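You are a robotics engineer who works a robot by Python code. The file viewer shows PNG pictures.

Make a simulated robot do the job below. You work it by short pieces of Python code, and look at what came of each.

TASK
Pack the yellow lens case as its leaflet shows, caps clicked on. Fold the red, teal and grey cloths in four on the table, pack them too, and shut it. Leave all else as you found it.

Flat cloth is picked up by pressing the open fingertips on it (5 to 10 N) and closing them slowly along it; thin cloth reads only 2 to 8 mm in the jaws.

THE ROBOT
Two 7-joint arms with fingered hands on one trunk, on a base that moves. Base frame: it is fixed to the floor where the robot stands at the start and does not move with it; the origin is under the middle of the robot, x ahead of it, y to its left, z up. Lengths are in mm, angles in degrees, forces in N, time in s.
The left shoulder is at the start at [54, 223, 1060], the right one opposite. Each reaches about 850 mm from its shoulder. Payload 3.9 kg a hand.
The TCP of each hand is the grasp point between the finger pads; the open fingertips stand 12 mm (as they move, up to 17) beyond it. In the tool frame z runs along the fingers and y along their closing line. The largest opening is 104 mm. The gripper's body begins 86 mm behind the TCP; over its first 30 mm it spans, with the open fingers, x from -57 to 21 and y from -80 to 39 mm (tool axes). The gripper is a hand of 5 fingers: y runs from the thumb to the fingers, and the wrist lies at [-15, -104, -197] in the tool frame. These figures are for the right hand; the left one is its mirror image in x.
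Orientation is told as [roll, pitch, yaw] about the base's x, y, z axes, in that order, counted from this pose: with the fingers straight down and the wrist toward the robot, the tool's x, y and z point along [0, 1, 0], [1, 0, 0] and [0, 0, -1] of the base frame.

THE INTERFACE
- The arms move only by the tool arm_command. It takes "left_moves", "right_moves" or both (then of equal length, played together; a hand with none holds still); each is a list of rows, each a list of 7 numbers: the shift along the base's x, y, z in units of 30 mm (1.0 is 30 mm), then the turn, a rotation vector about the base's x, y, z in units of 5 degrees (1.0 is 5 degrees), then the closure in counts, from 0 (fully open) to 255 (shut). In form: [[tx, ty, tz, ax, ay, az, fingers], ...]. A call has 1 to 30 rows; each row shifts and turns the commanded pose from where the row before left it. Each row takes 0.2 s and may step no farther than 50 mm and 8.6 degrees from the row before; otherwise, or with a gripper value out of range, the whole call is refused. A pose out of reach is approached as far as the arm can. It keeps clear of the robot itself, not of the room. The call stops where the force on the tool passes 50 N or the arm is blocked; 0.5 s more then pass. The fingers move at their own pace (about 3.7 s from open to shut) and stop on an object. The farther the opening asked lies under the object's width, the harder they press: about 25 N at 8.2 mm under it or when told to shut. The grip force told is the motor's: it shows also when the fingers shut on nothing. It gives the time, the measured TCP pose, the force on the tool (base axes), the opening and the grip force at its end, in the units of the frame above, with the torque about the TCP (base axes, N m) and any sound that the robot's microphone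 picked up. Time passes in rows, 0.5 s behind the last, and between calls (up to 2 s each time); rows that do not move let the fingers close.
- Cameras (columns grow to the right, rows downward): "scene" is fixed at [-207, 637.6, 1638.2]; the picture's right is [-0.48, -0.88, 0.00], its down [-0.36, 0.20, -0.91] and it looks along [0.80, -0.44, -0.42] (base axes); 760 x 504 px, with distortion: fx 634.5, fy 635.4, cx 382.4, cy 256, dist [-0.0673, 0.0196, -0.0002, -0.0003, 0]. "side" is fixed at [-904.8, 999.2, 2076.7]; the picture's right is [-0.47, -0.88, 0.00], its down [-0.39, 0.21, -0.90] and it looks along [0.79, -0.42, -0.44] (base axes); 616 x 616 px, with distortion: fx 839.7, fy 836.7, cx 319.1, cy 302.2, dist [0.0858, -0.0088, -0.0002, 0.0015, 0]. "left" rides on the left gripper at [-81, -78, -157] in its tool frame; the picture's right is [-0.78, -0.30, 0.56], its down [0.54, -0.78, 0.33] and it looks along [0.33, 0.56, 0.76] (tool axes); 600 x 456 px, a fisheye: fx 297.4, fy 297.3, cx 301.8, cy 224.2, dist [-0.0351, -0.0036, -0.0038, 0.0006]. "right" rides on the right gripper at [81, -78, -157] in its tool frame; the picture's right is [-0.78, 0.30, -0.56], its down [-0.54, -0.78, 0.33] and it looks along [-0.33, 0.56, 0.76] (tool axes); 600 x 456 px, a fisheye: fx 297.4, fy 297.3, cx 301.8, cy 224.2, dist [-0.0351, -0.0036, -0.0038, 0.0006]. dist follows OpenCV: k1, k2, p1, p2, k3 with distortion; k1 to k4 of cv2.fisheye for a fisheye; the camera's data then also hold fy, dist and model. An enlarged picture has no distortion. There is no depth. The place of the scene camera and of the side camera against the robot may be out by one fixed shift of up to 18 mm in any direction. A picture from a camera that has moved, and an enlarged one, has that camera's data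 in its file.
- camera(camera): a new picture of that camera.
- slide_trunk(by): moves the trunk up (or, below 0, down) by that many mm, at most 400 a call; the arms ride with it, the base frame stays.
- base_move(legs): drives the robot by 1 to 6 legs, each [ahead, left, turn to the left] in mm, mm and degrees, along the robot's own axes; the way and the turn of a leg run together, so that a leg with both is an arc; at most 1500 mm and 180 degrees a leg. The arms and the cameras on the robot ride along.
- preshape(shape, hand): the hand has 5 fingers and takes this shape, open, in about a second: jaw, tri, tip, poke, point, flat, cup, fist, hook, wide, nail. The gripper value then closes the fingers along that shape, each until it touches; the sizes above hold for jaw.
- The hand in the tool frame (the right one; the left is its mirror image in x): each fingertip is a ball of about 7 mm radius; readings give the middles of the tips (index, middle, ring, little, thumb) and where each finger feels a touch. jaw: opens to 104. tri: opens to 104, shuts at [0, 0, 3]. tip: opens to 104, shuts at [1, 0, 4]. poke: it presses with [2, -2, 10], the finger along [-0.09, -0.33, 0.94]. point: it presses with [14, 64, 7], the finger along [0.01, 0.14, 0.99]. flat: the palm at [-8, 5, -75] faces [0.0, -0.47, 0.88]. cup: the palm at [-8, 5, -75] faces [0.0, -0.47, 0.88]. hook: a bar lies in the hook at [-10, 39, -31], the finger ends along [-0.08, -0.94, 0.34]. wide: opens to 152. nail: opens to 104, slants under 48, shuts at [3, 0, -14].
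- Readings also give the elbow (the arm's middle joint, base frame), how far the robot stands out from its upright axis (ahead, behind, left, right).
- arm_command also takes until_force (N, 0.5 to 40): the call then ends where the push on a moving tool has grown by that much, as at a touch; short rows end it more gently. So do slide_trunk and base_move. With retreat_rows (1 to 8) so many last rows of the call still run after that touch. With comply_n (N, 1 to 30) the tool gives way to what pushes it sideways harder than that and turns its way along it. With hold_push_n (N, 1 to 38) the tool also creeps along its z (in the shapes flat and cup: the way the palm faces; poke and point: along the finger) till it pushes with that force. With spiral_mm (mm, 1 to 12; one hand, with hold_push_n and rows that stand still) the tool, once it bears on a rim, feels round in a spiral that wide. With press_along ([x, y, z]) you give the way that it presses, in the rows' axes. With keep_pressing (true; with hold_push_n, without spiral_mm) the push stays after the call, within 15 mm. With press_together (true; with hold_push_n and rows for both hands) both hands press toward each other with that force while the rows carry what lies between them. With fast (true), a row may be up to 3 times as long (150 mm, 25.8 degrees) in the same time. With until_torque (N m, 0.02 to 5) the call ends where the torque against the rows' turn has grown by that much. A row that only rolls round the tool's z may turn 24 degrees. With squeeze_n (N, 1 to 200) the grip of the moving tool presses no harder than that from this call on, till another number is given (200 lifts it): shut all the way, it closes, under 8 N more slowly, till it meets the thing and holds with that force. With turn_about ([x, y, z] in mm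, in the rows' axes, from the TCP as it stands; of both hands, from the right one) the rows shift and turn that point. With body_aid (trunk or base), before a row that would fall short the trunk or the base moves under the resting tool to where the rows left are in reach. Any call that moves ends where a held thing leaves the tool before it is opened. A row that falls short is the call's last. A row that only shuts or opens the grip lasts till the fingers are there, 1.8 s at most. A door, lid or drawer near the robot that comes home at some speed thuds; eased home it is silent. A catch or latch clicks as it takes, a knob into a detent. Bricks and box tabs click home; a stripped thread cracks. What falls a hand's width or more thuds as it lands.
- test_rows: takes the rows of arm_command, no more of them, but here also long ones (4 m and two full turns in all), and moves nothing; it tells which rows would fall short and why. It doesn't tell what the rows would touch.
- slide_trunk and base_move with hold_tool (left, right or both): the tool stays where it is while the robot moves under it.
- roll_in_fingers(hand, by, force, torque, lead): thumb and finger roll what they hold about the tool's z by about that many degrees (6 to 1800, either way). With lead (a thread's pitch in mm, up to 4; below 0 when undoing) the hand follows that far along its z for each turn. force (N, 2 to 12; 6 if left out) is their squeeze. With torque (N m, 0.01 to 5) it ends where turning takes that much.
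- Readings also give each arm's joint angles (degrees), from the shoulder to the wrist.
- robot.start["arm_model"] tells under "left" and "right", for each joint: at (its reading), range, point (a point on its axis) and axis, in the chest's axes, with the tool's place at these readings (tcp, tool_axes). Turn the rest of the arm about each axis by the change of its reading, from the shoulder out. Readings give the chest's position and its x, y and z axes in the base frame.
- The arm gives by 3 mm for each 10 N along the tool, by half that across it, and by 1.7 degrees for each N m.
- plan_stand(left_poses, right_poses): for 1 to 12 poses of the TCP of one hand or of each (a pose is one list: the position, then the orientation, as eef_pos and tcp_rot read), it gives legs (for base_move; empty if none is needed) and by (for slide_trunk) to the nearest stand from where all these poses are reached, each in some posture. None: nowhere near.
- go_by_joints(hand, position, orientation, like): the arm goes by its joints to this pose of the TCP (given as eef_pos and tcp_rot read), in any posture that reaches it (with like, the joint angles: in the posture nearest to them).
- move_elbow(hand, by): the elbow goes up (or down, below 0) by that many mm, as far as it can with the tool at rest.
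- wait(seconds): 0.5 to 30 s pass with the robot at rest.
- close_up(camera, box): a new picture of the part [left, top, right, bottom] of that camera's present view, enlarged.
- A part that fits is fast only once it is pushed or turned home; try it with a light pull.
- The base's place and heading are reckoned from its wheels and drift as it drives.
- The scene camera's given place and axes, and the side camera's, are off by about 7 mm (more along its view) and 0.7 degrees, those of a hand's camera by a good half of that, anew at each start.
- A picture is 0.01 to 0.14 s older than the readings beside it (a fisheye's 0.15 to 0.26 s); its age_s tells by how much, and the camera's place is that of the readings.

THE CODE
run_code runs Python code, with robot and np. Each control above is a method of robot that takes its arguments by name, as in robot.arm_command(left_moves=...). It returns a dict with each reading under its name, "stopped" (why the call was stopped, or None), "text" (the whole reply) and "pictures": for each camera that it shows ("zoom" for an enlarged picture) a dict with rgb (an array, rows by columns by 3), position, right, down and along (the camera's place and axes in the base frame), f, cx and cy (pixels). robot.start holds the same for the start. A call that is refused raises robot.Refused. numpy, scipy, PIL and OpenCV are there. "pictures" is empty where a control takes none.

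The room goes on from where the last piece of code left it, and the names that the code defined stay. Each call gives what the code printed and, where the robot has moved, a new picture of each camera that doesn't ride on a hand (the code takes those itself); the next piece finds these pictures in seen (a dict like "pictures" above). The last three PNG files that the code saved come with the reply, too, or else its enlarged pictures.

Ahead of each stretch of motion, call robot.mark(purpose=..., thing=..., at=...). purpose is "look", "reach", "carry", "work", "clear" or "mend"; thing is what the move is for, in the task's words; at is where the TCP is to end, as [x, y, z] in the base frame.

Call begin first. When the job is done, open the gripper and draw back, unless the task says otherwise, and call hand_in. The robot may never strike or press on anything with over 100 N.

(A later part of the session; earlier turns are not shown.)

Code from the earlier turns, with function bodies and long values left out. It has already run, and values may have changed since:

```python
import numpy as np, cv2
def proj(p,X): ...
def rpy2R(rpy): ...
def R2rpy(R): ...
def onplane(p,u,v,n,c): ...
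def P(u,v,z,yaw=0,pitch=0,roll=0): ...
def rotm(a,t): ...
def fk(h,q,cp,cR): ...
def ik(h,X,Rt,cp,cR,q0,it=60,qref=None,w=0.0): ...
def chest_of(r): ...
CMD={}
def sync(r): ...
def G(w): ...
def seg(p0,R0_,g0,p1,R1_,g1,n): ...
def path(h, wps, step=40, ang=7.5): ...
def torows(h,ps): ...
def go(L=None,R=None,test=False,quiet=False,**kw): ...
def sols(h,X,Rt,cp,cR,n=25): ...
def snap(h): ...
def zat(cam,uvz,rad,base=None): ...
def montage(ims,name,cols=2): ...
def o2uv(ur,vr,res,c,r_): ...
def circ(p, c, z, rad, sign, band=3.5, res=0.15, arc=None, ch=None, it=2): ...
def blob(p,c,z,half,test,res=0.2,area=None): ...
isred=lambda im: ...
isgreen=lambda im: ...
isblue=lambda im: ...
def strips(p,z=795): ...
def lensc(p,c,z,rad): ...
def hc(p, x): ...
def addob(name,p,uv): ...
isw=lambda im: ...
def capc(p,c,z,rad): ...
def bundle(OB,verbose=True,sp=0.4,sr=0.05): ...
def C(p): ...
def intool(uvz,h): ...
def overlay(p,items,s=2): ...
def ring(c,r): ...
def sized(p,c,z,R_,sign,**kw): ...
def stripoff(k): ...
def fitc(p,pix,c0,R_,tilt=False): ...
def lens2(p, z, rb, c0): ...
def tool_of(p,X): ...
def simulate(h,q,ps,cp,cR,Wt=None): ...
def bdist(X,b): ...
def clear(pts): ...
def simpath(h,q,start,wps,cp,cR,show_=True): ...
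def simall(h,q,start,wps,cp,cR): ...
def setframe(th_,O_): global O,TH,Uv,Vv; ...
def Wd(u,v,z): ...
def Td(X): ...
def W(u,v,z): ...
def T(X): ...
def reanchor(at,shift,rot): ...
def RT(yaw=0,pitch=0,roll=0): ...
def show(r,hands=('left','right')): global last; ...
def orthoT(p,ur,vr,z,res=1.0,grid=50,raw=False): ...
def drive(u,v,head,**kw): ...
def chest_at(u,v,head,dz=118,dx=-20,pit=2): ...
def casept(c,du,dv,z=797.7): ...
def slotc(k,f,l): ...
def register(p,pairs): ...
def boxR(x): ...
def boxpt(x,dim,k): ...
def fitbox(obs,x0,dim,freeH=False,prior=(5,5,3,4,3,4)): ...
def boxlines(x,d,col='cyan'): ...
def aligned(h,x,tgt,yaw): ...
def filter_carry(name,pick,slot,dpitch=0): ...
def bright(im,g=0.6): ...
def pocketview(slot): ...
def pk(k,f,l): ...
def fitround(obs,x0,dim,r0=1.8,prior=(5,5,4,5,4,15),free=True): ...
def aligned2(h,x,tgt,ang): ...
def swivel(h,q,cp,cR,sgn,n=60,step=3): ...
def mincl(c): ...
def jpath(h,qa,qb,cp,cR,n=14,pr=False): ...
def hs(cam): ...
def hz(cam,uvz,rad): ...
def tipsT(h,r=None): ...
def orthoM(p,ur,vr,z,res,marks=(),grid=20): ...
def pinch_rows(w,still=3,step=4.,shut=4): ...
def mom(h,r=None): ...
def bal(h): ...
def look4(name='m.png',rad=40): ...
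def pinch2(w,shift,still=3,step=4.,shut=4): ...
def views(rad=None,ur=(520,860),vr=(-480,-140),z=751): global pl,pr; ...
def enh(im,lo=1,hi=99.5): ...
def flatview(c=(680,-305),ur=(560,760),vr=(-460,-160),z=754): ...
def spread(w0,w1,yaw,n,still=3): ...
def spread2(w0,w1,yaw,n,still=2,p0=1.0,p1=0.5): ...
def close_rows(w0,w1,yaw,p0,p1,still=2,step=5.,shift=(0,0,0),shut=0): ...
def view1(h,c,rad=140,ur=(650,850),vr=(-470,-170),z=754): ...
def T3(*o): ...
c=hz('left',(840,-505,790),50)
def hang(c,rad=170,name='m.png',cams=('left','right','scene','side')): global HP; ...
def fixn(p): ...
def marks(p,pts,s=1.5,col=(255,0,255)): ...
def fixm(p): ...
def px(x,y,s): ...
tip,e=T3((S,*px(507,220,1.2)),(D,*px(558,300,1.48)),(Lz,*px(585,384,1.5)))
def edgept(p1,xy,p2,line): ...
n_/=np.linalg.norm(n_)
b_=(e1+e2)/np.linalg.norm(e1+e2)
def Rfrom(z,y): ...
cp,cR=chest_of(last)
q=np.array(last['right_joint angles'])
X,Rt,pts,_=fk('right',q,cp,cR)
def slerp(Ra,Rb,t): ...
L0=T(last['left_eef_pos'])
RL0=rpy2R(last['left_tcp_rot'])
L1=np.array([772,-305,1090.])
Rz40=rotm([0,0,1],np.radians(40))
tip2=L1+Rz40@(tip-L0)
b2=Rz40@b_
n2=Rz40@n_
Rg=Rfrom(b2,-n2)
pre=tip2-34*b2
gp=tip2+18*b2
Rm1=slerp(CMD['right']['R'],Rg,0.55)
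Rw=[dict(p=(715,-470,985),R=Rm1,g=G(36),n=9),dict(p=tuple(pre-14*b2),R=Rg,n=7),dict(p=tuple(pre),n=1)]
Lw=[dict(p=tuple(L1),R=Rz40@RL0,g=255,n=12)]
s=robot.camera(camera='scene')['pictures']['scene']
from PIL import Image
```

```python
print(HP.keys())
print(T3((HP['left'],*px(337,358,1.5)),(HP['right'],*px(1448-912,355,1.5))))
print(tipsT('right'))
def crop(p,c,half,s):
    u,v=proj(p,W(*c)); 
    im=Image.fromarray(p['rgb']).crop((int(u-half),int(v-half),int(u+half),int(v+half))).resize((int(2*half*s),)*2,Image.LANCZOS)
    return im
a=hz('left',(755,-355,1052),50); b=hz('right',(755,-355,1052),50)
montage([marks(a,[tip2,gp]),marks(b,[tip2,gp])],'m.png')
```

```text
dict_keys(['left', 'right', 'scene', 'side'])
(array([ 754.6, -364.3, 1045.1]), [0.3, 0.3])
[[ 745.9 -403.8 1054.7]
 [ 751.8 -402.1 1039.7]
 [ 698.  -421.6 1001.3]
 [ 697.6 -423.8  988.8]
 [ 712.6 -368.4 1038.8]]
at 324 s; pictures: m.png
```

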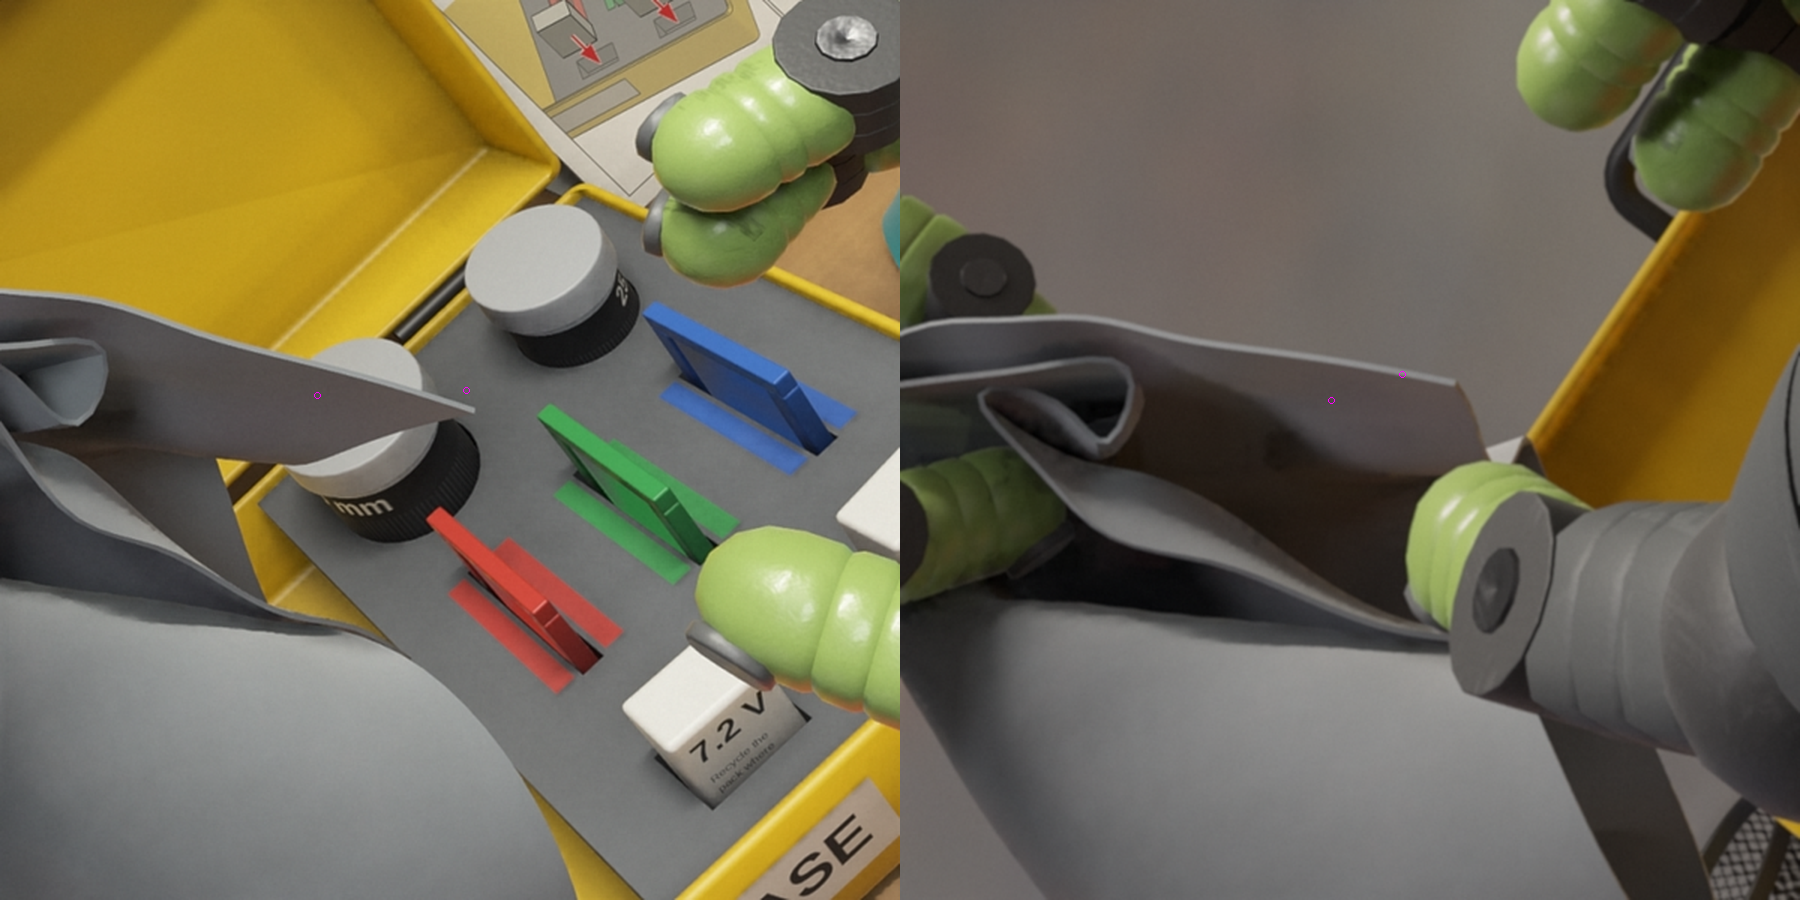

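```python
tp,e=T3((a,*px(473,410,1.5)),(b,*px(1455-900,383,1.5)));print(tp,e)
def edge3(p1,xy,p2,poly):
    best=None
    pts=np.array(poly,float)
    for i in range(len(pts)-1):
        for t in np.linspace(0,1,40):
            q=pts[i]*(1-t)+pts[i+1]*t
            X,e=T3((p1,*xy),(p2,*q))
            if best is None or e[0]<best[1]: best=(X,e[0])
    return best
top=[px(x-900,y,1.5) for x,y in [(1455,383),(1340,362),(1200,341),(1100,318),(1000,318)]]
for xy in [(380,384),(280,355),(180,325),(100,302)]:
    print('top',edge3(a,px(*xy,1.5),b,top))
low=[px(x-900,y,1.5) for x,y in [(1457,384),(1475,415),(1487,458),(1500,500)]]
for xy in [(420,428),(350,447),(290,463)]:
    print('low',edge3(a,px(*xy,1.5),b,low))
```

```text
[ 753.9 -364.3 1045.8] [0.8, 0.8]
top (array([ 767.5, -358.9, 1046. ]), 0.0)
top (array([ 771.5, -351.7, 1057.8]), 0.0)
top (array([ 771.6, -344.5, 1072.3]), 0.0)
top (array([ 775.6, -338.9, 1080.6]), 0.0)
low (array([ 762.2, -358.4, 1040.8]), 0.0)
low (array([ 772.5, -350.8, 1036.9]), 0.0)
low (array([ 782.5, -343.6, 1033.1]), 0.0)
at 324 s; pictures: none, as the robot has not moved
```

```python
fl=[px(x-900,y,1.5) for x,y in [(985,400),(1040,470),(1120,530),(1200,560),(1300,595),(1380,625),(1445,638)]]
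for xy in [(20,450),(80,515),(170,565),(260,605),(340,625)]:
    print('flap',edge3(a,px(*xy,1.5),b,fl))
tipc=np.array([754.3,-364.3,1045.5]); bis=np.array([0.70,0.67,0.25]); gp=tipc+16*bis
Rb=Rg
d=gp-np.array([729,-388.6,1042.3])
print(gp,d, tipsT('right')+d)
print(Td(Rg[:,2]) if False else Rg)
```

```text
flap (array([ 765.1, -318.8, 1079.7]), 0.0)
flap (array([ 769. , -317.9, 1063.1]), 0.0)
flap (array([ 772. , -321.3, 1043.9]), 0.0)
flap (array([ 771.5, -326.6, 1028.3]), 0.4)
flap (array([ 757.3, -333.6, 1031. ]), 1.0)
[ 765.5 -353.6 1049.5] [36.5 35.   7.2] [[ 782.4 -368.8 1061.9]
 [ 788.3 -367.1 1046.9]
 [ 734.5 -386.6 1008.5]
 [ 734.1 -388.8  996. ]
 [ 749.1 -333.4 1046. ]]
[[-0.2  1.   0.1]
 [-0.3 -0.2  0.9]
 [ 0.9  0.2  0.3]]
at 324 s; pictures: none, as the robot has not moved
```

```python
robot.mark(purpose='reach',thing='grey cloth',at=[float(x) for x in W(*gp)])
mid=np.array([729,-388.6,1042.3])+0.55*d
r=go(R=[dict(p=tuple(mid),g=G(22),n=3),dict(p=tuple(gp),g=G(16),n=3),dict(g=255,n=3)],squeeze_n=20)
a=hz('left',(755,-355,1052),70); b=hz('right',(755,-355,1052),70)
montage([a,b],'m.png')
```

```text
t 327.7 stopped: 
R UVz [ 765.5 -353.4 1049.8] ypr [-44.6 -11.2 107.9] F [0.2 0.3 1. ] w 0.0 gf 19.9 elb [ 292. -508.  882.] q [ 20.  13. -30.  99.  89.   8.  21.]
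Traceback (most recent call last):
  File "code152", line 5, in <module>
    montage([a,b],'m.png')
    ~~~~~~~^^^^^^^^^^^^^^^
  File "code17", line 14, in montage
    w=max(i.width for i in ims); h=max(i.height for i in ims); rows=(len(ims)+cols-1)//cols
  File "code17", line 14, in <genexpr>
    w=max(i.width for i in ims); h=max(i.height for i in ims); rows=(len(ims)+cols-1)//cols
          ^^^^^^^
AttributeError: 'dict' object has no attribute 'width'
at 328 s; pictures: scene, side, 843_zoom.png, 845_zoom.png
```

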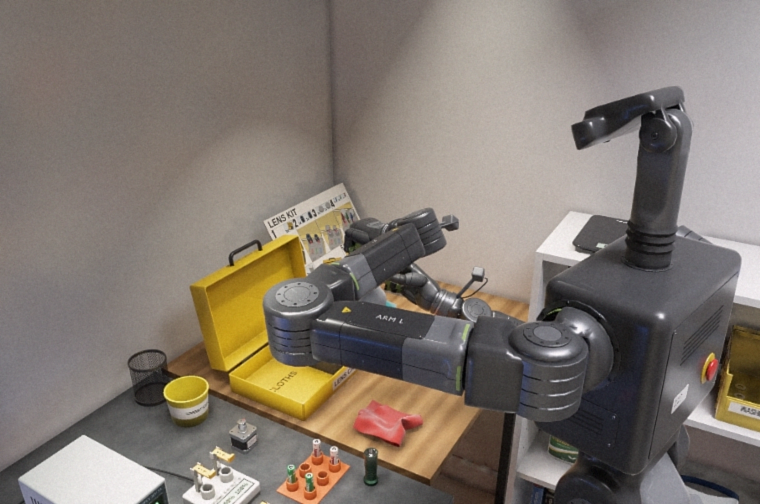

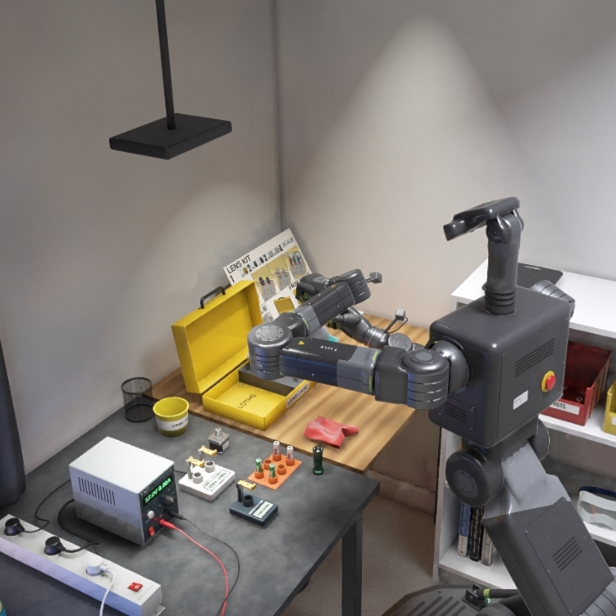

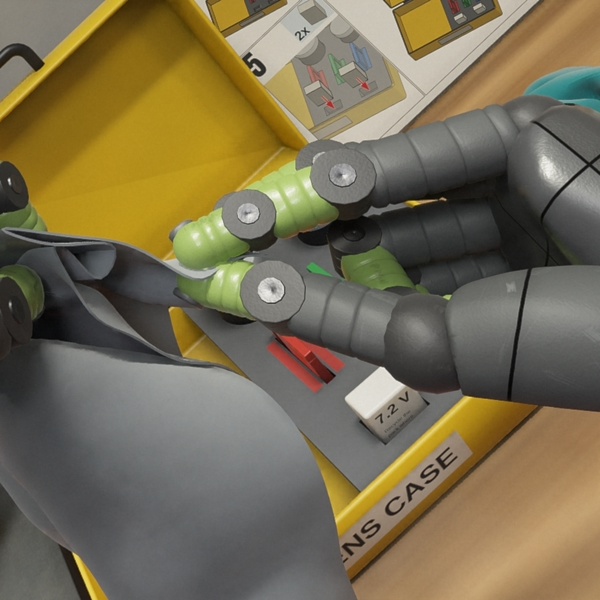

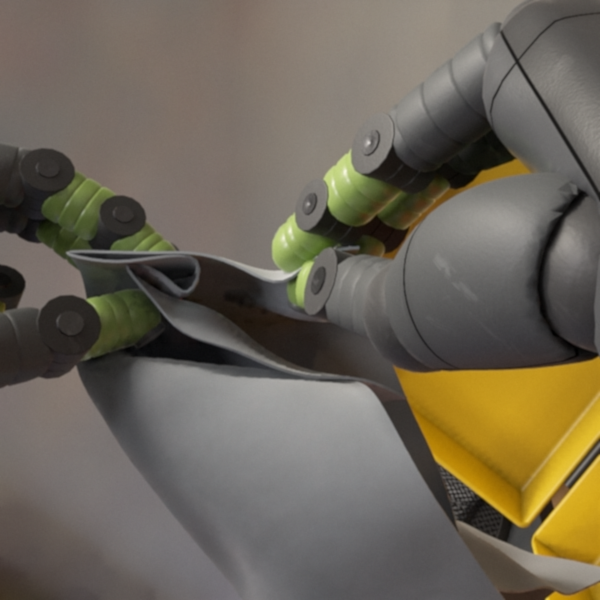

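```python
def IM(p,s=1.5):
    im=Image.fromarray(p['rgb']); return im.resize((int(im.width*s),int(im.height*s)),Image.LANCZOS)
a=hz('left',tuple(gp),25); b=hz('right',tuple(gp),25)
montage([IM(a),IM(b)],'m.png')
print(last['text'])
```

```text
time: 327.7
left_eef_pos: [821.4, 136.4, 1088.9]
left_tcp_rot: [0.5, -28.1, 11.4]
left_ft_force: [0.1, 0.2, -0.9]
left_mean force: [0.08, 0.19, -0.9]
left_moment: [-0.01, -0.02, -0.06]
left_grip_width: 8.8
left_grip_force: 19.9
left_shape: tri
left_fingertips: [[-9.1, 11.4, 2.2], [9.2, 9.4, 1.8], [25.3, -5.3, -65.7], [37.6, -6.3, -70.0], [-2.8, -3.5, -1.0]]
left_joint angles: [91.6, 28.4, -83.6, 113.4, 28.2, -83.5, 79.9]
left_elbow: [505.0, 384.0, 1183.0]
right_eef_pos: [841.2, 93.0, 1049.8]
right_tcp_rot: [107.9, -11.2, -12.7]
right_ft_force: [0.0, 0.4, 1.0]
right_mean force: [0.03, 0.37, 0.97]
right_moment: [-0.03, 0.05, -0.04]
right_grip_width: 0.0
right_grip_force: 19.9
right_shape: tri
right_fingertips: [[7.9, 1.4, 2.4], [-7.9, 2.5, 5.5], [-24.5, -6.2, -63.9], [-36.0, -6.6, -68.2], [-0.9, -4.8, 2.9]]
right_joint angles: [20.0, 12.7, -30.3, 99.2, 88.6, 8.4, 20.9]
right_elbow: [521.0, -288.0, 882.0]
right joints allow a turn about the tool's z of: [0.0, 0.0]
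trunk travel left (down, up): [-298.0, 94.0]
robot x, y, heading: [308.0, -55.2, 16.8]
stands out: [580.0, 370.0, 420.0, 360.0]
chest position: [289.3, -59.6, 1182.9]
chest axes: [[0.9561, 0.2911, -0.0346], [-0.2913, 0.9566, -0.0001], [0.0331, 0.0102, 0.9994]]
at 328 s; pictures: m.png
```

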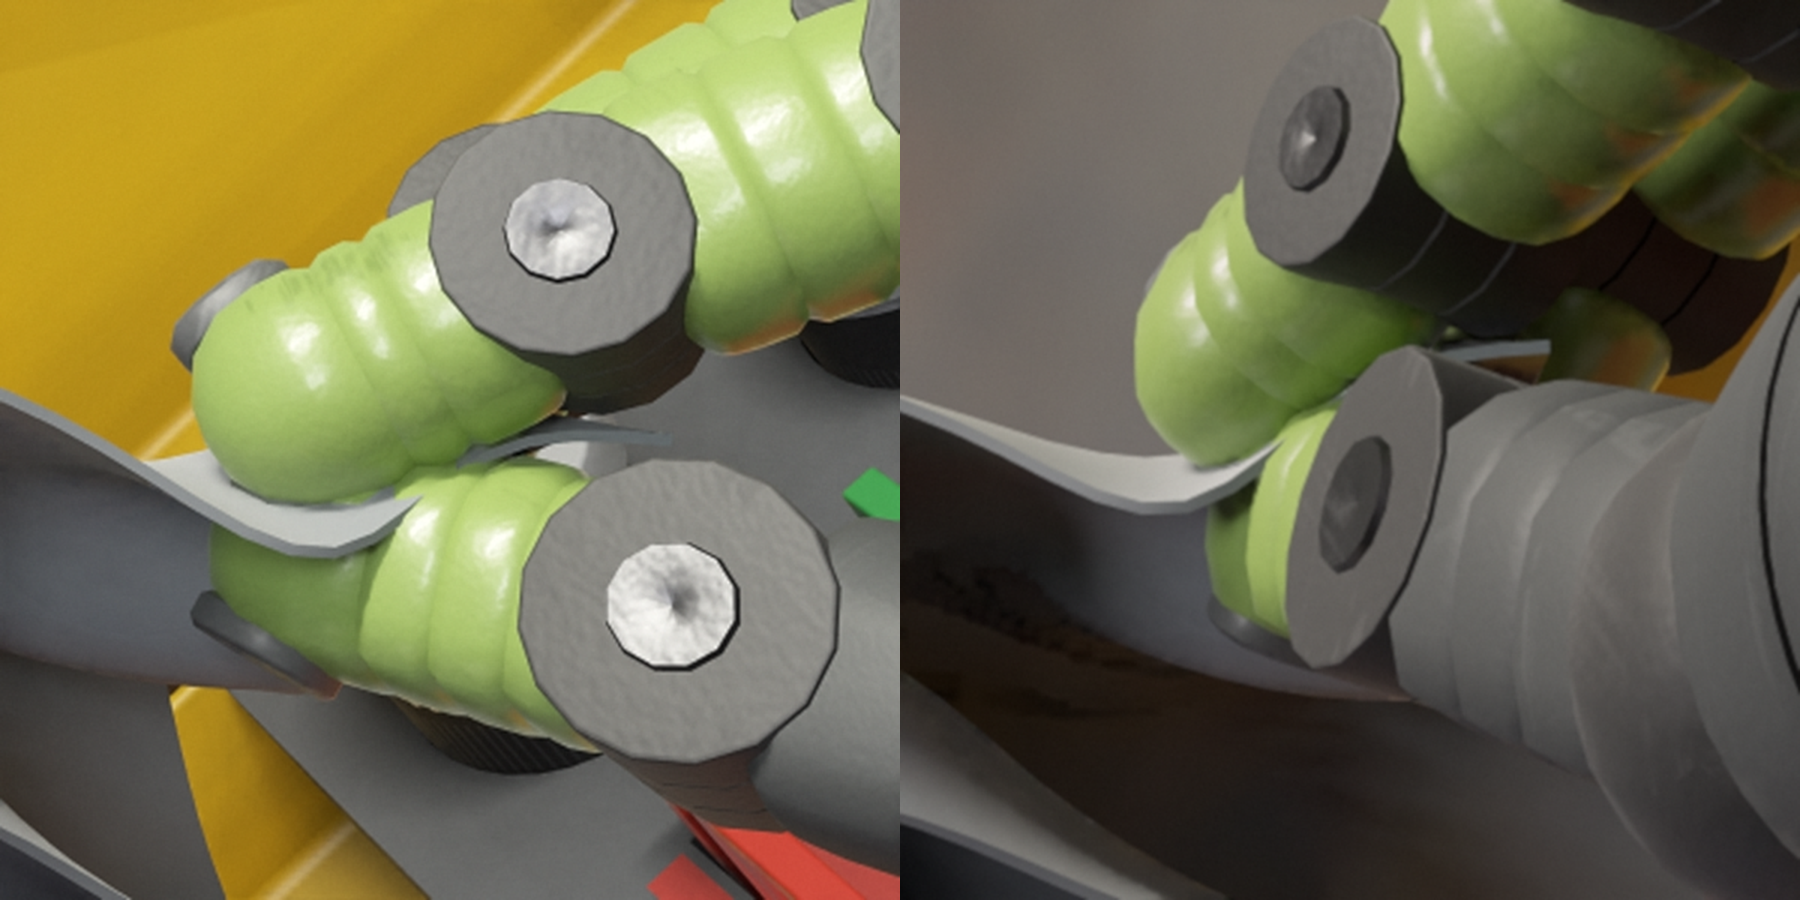

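```python
print(chest_of(last))
import dis
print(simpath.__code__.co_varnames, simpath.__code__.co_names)
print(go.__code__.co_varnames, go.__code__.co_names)
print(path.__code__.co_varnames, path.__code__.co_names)
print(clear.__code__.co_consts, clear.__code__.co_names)
print(RT(0,0,30), RT(0,0,0))
cp,cR=chest_of(last)
qR=np.array(last['right_joint angles']); qL=np.array(last['left_joint angles'])
XR=np.array(last['right_eef_pos']); RR=rpy2R(last['right_tcp_rot'])
Rend=RT(-5,-20,15)
try:
    o=simpath('right',qR,(XR,RR),[('a',(765,-358,1092),RR),('b',(735,-420,1125),slerp(RR,Rend,0.3)),('c',(700,-480,1135),Rend)],cp,cR)
except Exception as e:
    import traceback; traceback.print_exc()
```

```text
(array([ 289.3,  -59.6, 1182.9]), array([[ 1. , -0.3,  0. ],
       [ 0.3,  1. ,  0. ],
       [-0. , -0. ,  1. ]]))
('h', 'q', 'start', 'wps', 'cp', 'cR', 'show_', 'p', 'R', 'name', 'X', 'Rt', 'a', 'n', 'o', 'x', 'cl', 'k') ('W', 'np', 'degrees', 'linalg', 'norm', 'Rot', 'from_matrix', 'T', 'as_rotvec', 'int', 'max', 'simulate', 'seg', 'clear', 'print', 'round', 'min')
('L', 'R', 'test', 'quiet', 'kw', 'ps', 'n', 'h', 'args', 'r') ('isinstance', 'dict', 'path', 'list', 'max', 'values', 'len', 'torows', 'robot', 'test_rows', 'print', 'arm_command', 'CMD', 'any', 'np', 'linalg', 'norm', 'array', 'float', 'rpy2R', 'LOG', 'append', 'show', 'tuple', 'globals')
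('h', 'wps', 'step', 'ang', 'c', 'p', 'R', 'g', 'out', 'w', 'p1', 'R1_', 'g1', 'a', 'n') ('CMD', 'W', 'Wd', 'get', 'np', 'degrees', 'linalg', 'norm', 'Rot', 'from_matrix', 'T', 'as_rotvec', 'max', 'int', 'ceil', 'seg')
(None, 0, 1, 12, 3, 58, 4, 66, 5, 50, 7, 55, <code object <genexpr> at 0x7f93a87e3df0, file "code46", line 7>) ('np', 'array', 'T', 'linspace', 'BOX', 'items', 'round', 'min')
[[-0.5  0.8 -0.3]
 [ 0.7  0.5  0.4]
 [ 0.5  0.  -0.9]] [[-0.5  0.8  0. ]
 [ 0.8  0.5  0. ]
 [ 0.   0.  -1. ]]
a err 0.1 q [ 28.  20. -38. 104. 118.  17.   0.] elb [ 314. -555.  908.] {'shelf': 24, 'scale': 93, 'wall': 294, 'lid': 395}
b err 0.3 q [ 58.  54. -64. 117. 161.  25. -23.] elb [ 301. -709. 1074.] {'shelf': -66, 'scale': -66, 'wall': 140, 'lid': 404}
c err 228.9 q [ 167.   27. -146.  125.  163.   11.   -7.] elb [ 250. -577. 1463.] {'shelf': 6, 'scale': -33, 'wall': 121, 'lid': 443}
at 328 s; pictures: none, as the robot has not moved
```

```python
print(robot.start['arm_model']['right'])
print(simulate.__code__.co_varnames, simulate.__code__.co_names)
res_=[]
import io,contextlib
for (u,v) in [(740,-450),(760,-470),(780,-450)]:
  for yaw,pit,rol in [(-30,-30,80),(-20,-40,60),(-10,-50,30),(0,-60,0),(-10,-45,45),(-20,-25,70)]:
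    Re=RT(yaw,pit,rol)
    print((u,v),(yaw,pit,rol),end=' ')
    simpath('right',qR,(XR,RR),[('c',(u,v,1120),Re)],cp,cR)
```

```text
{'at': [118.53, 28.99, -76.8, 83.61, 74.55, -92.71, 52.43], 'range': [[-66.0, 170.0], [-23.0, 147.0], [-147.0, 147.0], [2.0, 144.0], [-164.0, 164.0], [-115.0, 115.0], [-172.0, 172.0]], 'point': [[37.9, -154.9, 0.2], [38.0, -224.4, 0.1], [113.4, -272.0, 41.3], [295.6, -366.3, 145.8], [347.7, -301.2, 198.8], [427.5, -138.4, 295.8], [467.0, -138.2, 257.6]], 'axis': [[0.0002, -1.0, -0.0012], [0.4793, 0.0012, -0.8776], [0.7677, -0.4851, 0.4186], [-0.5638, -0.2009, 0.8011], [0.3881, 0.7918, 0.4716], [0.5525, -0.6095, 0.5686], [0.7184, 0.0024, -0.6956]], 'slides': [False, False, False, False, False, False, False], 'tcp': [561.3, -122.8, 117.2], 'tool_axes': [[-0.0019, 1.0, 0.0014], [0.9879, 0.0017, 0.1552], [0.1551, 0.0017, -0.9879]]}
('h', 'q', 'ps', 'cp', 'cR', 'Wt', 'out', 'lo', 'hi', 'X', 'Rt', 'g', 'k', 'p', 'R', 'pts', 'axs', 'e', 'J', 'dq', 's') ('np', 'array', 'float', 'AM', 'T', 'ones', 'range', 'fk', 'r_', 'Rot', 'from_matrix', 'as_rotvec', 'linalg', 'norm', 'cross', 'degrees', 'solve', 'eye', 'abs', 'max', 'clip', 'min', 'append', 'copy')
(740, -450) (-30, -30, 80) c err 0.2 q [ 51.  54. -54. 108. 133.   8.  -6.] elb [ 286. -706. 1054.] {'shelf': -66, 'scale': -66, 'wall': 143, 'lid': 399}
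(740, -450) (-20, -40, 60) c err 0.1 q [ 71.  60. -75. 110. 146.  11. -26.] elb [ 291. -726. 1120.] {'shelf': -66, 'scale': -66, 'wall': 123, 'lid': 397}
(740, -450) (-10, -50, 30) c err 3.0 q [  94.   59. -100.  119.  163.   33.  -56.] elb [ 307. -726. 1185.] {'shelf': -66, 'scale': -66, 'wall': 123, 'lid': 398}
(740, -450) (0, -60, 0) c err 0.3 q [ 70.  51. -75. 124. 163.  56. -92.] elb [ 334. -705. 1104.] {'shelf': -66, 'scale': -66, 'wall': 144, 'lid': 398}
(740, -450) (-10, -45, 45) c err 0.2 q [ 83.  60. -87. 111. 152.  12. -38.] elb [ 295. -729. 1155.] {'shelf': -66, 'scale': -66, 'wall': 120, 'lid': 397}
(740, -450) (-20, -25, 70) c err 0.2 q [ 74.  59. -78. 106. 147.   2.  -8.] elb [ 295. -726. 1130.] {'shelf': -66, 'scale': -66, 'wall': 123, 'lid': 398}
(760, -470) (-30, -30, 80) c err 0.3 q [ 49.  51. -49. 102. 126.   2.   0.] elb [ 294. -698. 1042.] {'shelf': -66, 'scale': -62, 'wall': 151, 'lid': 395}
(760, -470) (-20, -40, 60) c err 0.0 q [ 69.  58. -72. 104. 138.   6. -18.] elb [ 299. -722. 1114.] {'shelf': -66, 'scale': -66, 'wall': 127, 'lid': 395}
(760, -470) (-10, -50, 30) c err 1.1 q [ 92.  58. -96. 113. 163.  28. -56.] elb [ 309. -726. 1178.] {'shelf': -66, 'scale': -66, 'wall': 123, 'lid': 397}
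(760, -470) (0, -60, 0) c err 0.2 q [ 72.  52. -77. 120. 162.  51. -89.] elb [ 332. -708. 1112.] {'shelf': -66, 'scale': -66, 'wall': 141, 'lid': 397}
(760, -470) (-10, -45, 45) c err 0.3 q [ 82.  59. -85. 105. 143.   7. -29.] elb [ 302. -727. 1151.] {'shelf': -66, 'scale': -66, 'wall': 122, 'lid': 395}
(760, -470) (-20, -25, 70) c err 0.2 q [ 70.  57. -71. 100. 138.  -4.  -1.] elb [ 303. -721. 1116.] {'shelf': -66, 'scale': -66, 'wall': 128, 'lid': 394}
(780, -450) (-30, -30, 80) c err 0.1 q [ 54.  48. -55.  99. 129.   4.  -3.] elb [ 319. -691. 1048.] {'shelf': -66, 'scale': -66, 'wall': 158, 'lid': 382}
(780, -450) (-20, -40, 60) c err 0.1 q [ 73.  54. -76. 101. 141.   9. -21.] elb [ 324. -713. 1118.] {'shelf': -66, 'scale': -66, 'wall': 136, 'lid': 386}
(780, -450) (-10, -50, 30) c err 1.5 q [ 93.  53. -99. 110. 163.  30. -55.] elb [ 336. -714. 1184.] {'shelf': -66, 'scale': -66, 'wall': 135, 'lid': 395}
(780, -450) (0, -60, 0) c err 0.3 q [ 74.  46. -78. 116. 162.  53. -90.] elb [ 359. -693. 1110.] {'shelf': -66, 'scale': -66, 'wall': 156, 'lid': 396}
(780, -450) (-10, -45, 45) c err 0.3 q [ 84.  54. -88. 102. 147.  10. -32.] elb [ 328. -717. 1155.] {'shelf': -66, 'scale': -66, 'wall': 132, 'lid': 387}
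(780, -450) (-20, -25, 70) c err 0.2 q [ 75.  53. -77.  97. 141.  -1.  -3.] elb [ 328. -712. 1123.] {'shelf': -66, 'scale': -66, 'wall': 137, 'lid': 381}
at 328 s; pictures: none, as the robot has not moved
```

```python
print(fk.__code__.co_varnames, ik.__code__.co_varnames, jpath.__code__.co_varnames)
o=fk('right',qR,cp,cR); print([np.shape(x) for x in o], T(o[0]))
o=ik('right',W(735,-455,1090),RT(-5,-55,10),cp,cR,np.array([25,15,-30,110,15,-50,20.]));print(o)
```

```text
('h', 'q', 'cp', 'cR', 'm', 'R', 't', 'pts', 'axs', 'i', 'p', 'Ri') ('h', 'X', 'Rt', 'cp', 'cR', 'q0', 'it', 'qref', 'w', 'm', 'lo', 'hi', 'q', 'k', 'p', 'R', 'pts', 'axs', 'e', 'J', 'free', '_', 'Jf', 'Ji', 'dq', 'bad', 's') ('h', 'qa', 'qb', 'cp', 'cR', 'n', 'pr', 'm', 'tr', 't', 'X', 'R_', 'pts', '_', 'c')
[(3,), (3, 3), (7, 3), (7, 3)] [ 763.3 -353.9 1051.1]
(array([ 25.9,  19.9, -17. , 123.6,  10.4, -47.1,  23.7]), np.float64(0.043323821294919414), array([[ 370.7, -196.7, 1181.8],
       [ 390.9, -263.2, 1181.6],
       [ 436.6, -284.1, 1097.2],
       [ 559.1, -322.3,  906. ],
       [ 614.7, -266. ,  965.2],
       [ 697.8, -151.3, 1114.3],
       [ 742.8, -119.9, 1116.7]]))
at 328 s; pictures: none, as the robot has not moved
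```

```python
print(CMD['right'] if isinstance(CMD,dict) else CMD)
def jwps(h,q0,qs,ns,cp,cR,X0=None,R0=None):
    # poses along joint lines q0->qs[0]->...; offset so that start matches
    P0,Rr0,_,_=fk(h,q0,cp,cR)
    out=[];qa=np.array(q0,float)
    for qb,n in zip(qs,ns):
        for t in np.linspace(0,1,n+1)[1:]:
            q=qa*(1-t)+np.array(qb)*t
            X,R_,pts,_=fk(h,q,cp,cR)
            out.append((X,R_,q))
        qa=np.array(qb,float)
    return out
def ypr(R):
    a=R2rpy(R); return np.round([a[2]-31.9,a[1],a[0]],0)
for tgt,Re in [((740,-460,1090),RT(-5,-50,15)),((730,-470,1095),RT(-5,-45,20))]:
    qt,e,pts=ik('right',W(*tgt),Re,cp,cR,np.array([25,20,-25,115,20,-50,20.]))
    print(np.round(qt),T(pts[3]))
    o=jwps('right',qR,[qt],[12],cp,cR)
    for X,R_,q in o: print(np.round(T(X)),ypr(R_),np.round(q))
    s=simulate('right',qR,[(X,R_,255) for X,R_,q in o],cp,cR)
    print(len(s[-1]),[np.round(x) for x in s[-1][:2]])
```

```text
{'p': array([ 841.3,   92.8, 1049.5]), 'R': array([[-0.2,  1. ,  0.1],
       [-0.3, -0.2,  0.9],
       [ 0.9,  0.2,  0.3]]), 'g': 255}
[ 30.  23. -16. 121.  22. -50.  23.] [ 316.3 -577.1  921.5]
[ 757. -346. 1065.] [-42. -18. 104.] [ 21.  14. -29. 101.  83.   4.  21.]
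[ 751. -339. 1074.] [-39. -25. 100.] [ 22.  14. -28. 103.  77.  -1.  21.]
[ 746. -335. 1080.] [-36. -31.  94.] [ 22.  15. -27. 105.  72.  -6.  21.]
[ 742. -334. 1083.] [-33. -36.  87.] [ 23.  16. -25. 106.  66. -11.  22.]
[ 740. -336. 1083.] [-28. -40.  80.] [ 24.  17. -24. 108.  61. -16.  22.]
[ 739. -342. 1083.] [-24. -44.  71.] [ 25.  18. -23. 110.  55. -21.  22.]
[ 740. -352. 1081.] [-19. -47.  61.] [ 26.  19. -22. 112.  50. -26.  22.]
[ 741. -366. 1080.] [-15. -48.  51.] [ 26.  20. -21. 114.  44. -31.  22.]
[ 742. -385. 1080.] [-11. -50.  42.] [ 27.  20. -19. 116.  38. -35.  23.]
[ 743. -407. 1081.] [ -8. -50.  32.] [ 28.  21. -18. 117.  33. -40.  23.]
[ 742. -432. 1084.] [ -6. -50.  23.] [ 29.  22. -17. 119.  27. -45.  23.]
[ 740. -460. 1090.] [ -5. -50.  15.] [ 30.  23. -16. 121.  22. -50.  23.]
3 [array([ 29.,  19., -13., 121.,  23., -52.,  18.]), array([[ 371., -197., 1182.],
       [ 391., -263., 1182.],
       [ 440., -282., 1099.],
       [ 571., -317.,  913.],
       [ 630., -267.,  975.],
       [ 718., -165., 1130.],
       [ 761., -130., 1128.]])]
[ 32.  27. -14. 120.  34. -54.  24.] [ 315.3 -601.8  937.9]
[ 757. -349. 1065.] [-42. -18. 104.] [ 21.  14. -29. 101.  84.   3.  21.]
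[ 752. -345. 1076.] [-39. -24. 100.] [ 22.  15. -28. 103.  79.  -2.  21.]
[ 747. -343. 1083.] [-35. -29.  95.] [ 23.  16. -26. 104.  75.  -7.  22.]
[ 743. -344. 1087.] [-32. -34.  88.] [ 24.  18. -25. 106.  70. -12.  22.]
[ 740. -348. 1088.] [-27. -38.  81.] [ 25.  19. -23. 108.  66. -17.  22.]
[ 738. -355. 1088.] [-23. -41.  72.] [ 26.  20. -22. 110.  61. -23.  22.]
[ 737. -365. 1087.] [-18. -43.  63.] [ 27.  21. -21. 112.  57. -28.  22.]
[ 736. -379. 1087.] [-14. -45.  54.] [ 28.  23. -19. 113.  52. -33.  23.]
[ 736. -397. 1086.] [-10. -46.  45.] [ 29.  24. -18. 115.  47. -38.  23.]
[ 735. -419. 1087.] [ -8. -46.  36.] [ 30.  25. -16. 117.  43. -43.  23.]
[ 733. -443. 1090.] [ -6. -45.  28.] [ 31.  26. -15. 119.  38. -48.  23.]
[ 730. -470. 1095.] [ -5. -45.  20.] [ 32.  27. -14. 120.  34. -54.  24.]
3 [array([ 32.,  29., -15., 120.,  33., -53.,  25.]), array([[ 371., -197., 1182.],
       [ 391., -263., 1182.],
       [ 447., -296., 1108.],
       [ 592., -362.,  942.],
       [ 648., -307., 1002.],
       [ 730., -189., 1148.],
       [ 770., -151., 1143.]])]
at 328 s; pictures: none, as the robot has not moved
```

```python
for tgt,Re in [((745,-520,1090),RT(-15,-50,10)),((760,-510,1090),RT(-10,-50,10)),((760,-510,1090),RT(-15,-50,25))]:
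  for q0 in [[25,0,0,115,20,-50,20.],[25,5,10,115,0,-50,0.]]:
    qt,e,pts=ik('right',W(*tgt),Re,cp,cR,np.array(q0))
    print(tgt,np.round(qt),round(e,1),'elb',np.round(T(pts[3])),'wr',np.round(T(pts[5])),clear(pts))
    o=jwps('right',qR,[qt],[12],cp,cR)
    s=simulate('right',qR,[(X,R_,255) for X,R_,q in o],cp,cR)
    print('   sim',np.round(s[-1][0]),np.round(T(s[-1][1][3])),min(clear(x[1])['shelf'] for x in s))
```

```text
(745, -520, 1090) [ 27.   9.  -5. 121.   9. -57.  11.] 0.2 elb [ 335. -505.  898.] wr [ 525. -512. 1133.] {'shelf': 74, 'scale': 94, 'wall': 341, 'lid': 451, 'table': 108}
   sim [ 28.  10.  -6. 121.   9. -57.  13.] [ 332. -514.  899.] 59
(745, -520, 1090) [ 27.   1.   1. 121.  10. -59.   1.] 0.0 elb [ 347. -461.  894.] wr [ 526. -512. 1133.] {'shelf': 97, 'scale': 110, 'wall': 341, 'lid': 451, 'table': 96}
   sim [ 27.   8.  -4. 121.   9. -57.  10.] [ 336. -502.  897.] 61
(760, -510, 1090) [ 29.  11.  -6. 117.  16. -55.   9.] 0.1 elb [ 341. -519.  906.] wr [ 541. -521. 1133.] {'shelf': 60, 'scale': 84, 'wall': 330, 'lid': 436, 'table': 108}
   sim [ 30.  14.  -8. 117.  16. -54.  13.] [ 336. -536.  910.] 43
(760, -510, 1090) [ 29.   3.  -0. 117.  17. -57.  -1.] 0.0 elb [ 352. -479.  900.] wr [ 541. -521. 1133.] {'shelf': 86, 'scale': 101, 'wall': 337, 'lid': 436, 'table': 96}
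   sim [ 30.  12.  -7. 117.  16. -54.  11.] [ 339. -527.  907.] 52
(760, -510, 1090) [ 28.  14.  -3. 114.  31. -49.   9.] 0.3 elb [ 329. -535.  906.] wr [ 542. -552. 1121.] {'shelf': 44, 'scale': 59, 'wall': 308, 'lid': 434, 'table': 117}
   sim [ 86.  60. -94. 114. 163.  36. -62.] [ 299. -728. 1160.] -66
(760, -510, 1090) [ 28.   6.   3. 114.  32. -54.   0.] 0.0 elb [ 343. -495.  899.] wr [ 542. -552. 1121.] {'shelf': 57, 'scale': 75, 'wall': 308, 'lid': 434, 'table': 102}
   sim [ 85.  60. -93. 114. 163.  36. -63.] [ 299. -728. 1159.] -66
at 328 s; pictures: none, as the robot has not moved
```

```python
robot.mark(purpose='clear',thing='grey cloth',at=[float(x) for x in W(745,-215,1100)])
Lw=[dict(g=G(44),n=1),dict(p=(768,-290,1112),n=2),dict(p=(745,-215,1100),R=RT(-20,-22),g=G(56),n=4)]
go(L=Lw,test=True)
r=go(L=Lw)
Re=RT(-13,-50,10); tgt=(745,-520,1095)
qt,e,pts=ik('right',W(*tgt),Re,*chest_of(last),np.array([25,3,0,115,20,-50,5.]))
print(np.round(qt),T(pts[3]))
print(jpath('right',np.array(last['right_joint angles']),qt,*chest_of(last)))
hang((760,-340,950),200)
```

```text
7 rows: every row is in reach
left fingertips at the last pose, as now bent (base frame): [[765.0, 193.0, 1101.0], [758.0, 210.0, 1100.0], [717.0, 218.0, 1158.0], [712.0, 229.0, 1162.0], [748.0, 197.0, 1097.0]]
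t 330.5 stopped: 
L UVz [ 745.1 -215.1 1099.4] ypr [-20.2 -22.1   0.1] F [ 0.5  0.4 -0.5] w 54.6 gf 0.2 elb [ 607.  155. 1194.] q [ 93.  44. -79. 126.  41. -84.  76.]
[ 28.   5.  -1. 120.  14. -59.   4.] [ 342.5 -487.8  898.6]
(70, array([[ 763.4, -354.2, 1051.7],
       [ 759.5, -347. , 1069. ],
       [ 756.3, -342. , 1082.2],
       [ 754.2, -339.8, 1091.7],
       [ 753.5, -340.8, 1097.9],
       [ 754. , -345.4, 1101.6],
       [ 755.7, -354. , 1103.3],
       [ 757.9, -366.8, 1103.5],
       [ 760.2, -383.8, 1102.8],
       [ 761.7, -404.8, 1101.6],
       [ 761.7, -429.5, 1100.1],
       [ 759.4, -457.4, 1098.5],
       [ 754. , -487.9, 1096.8],
       [ 745. , -520. , 1095. ]]))
at 335 s; pictures: scene, side, m.png
```

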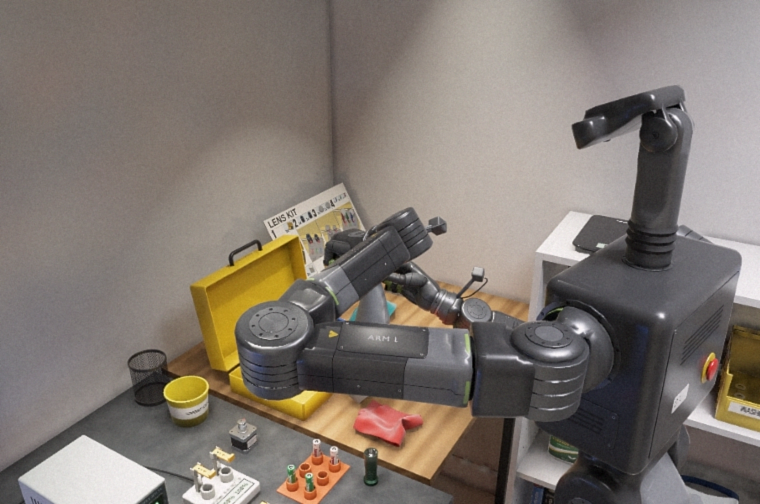

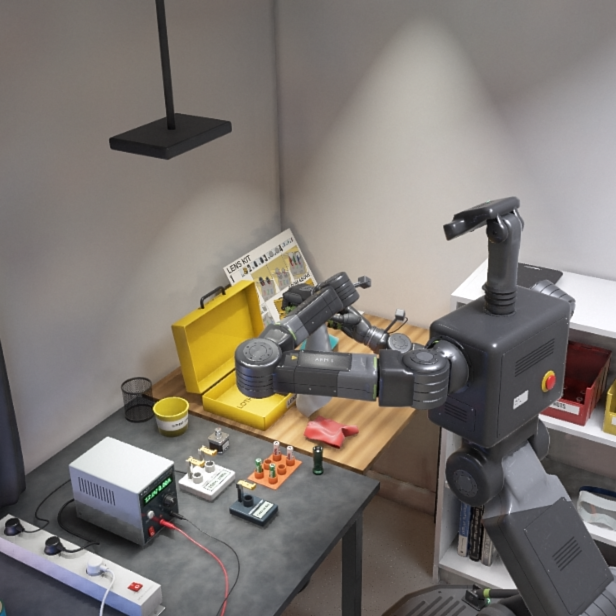

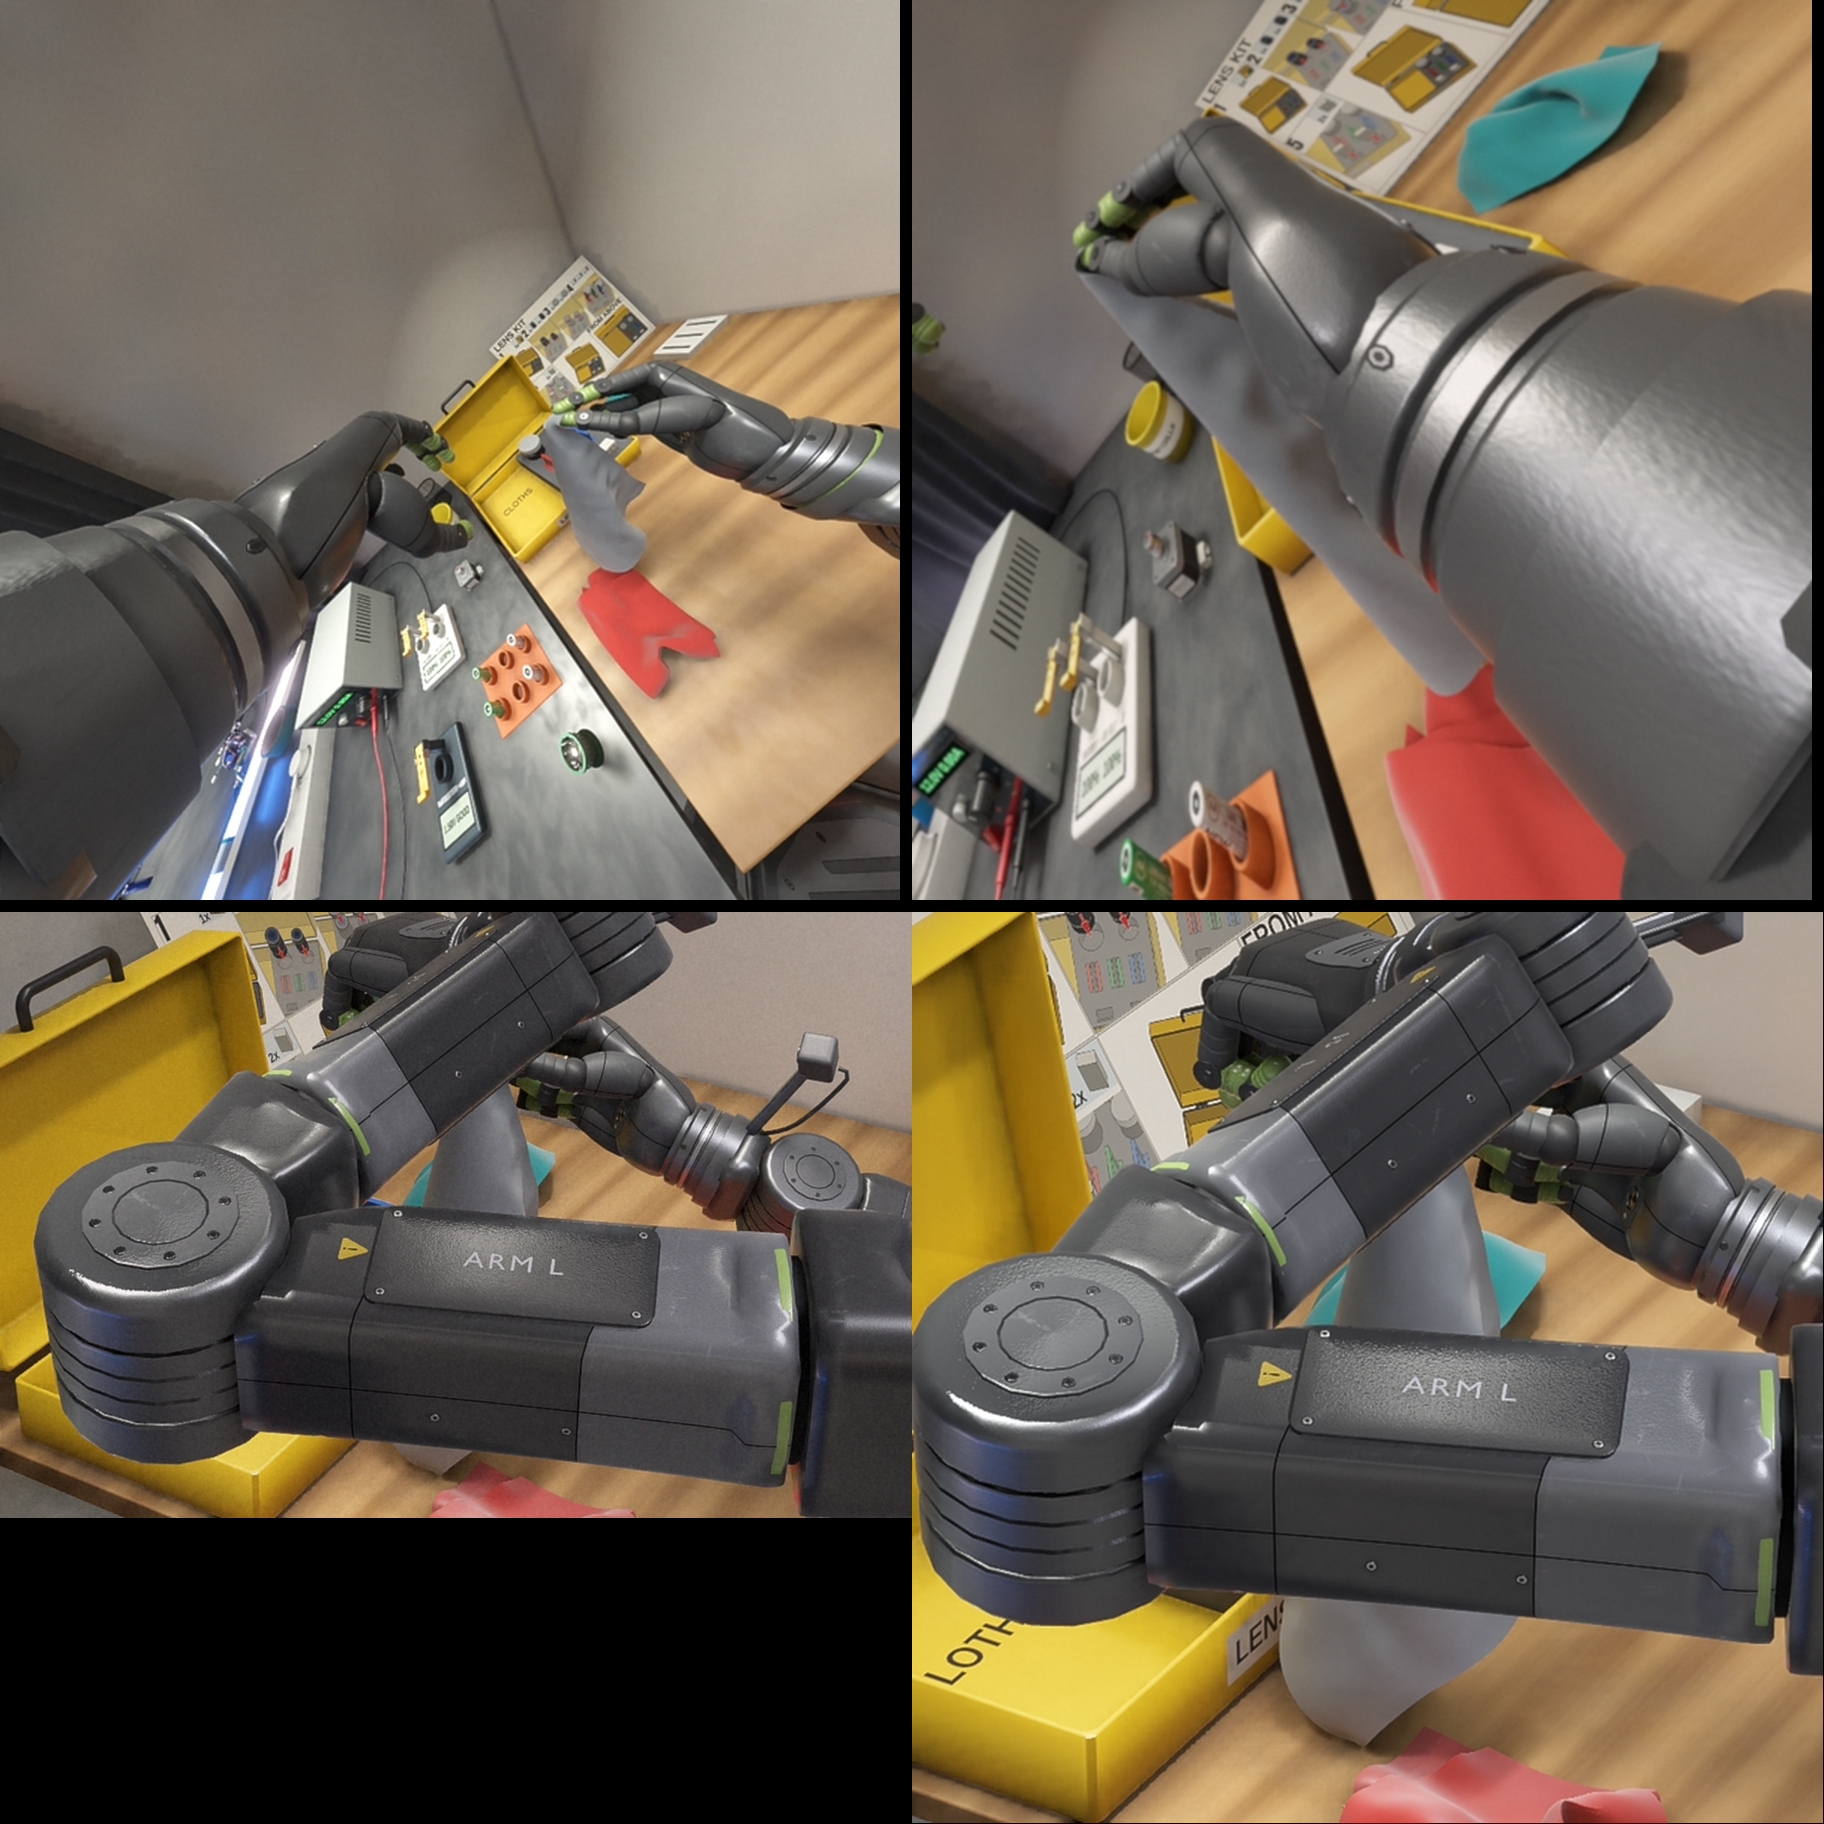

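```python
robot.mark(purpose='carry',thing='grey cloth',at=[float(x) for x in W(*tgt)])
r=robot.go_by_joints(hand='right',position=[float(x) for x in W(*tgt)],orientation=[float(x) for x in R2rpy(Re)],like=[float(x) for x in qt])
show(r); last=r; sync(r); print(CMD)
a=hz('left',(680,-250,760),120); b=hz('right',(680,-250,760),120); c=fixm(zat('scene',(680,-250,760),110)); d_=fixm(zat('side',(680,-250,760),110))
montage([IM(a),IM(b),IM(c,1.2),IM(d_,1.48)],'m.png')
```

```text
Traceback (most recent call last):
  File "code160", line 2, in <module>
    r=robot.go_by_joints(hand='right',position=[float(x) for x in W(*tgt)],orientation=[float(x) for x in R2rpy(Re)],like=[float(x) for x in qt])
Refused: it found no way there; nothing moved
at 335 s; pictures: scene, side
```

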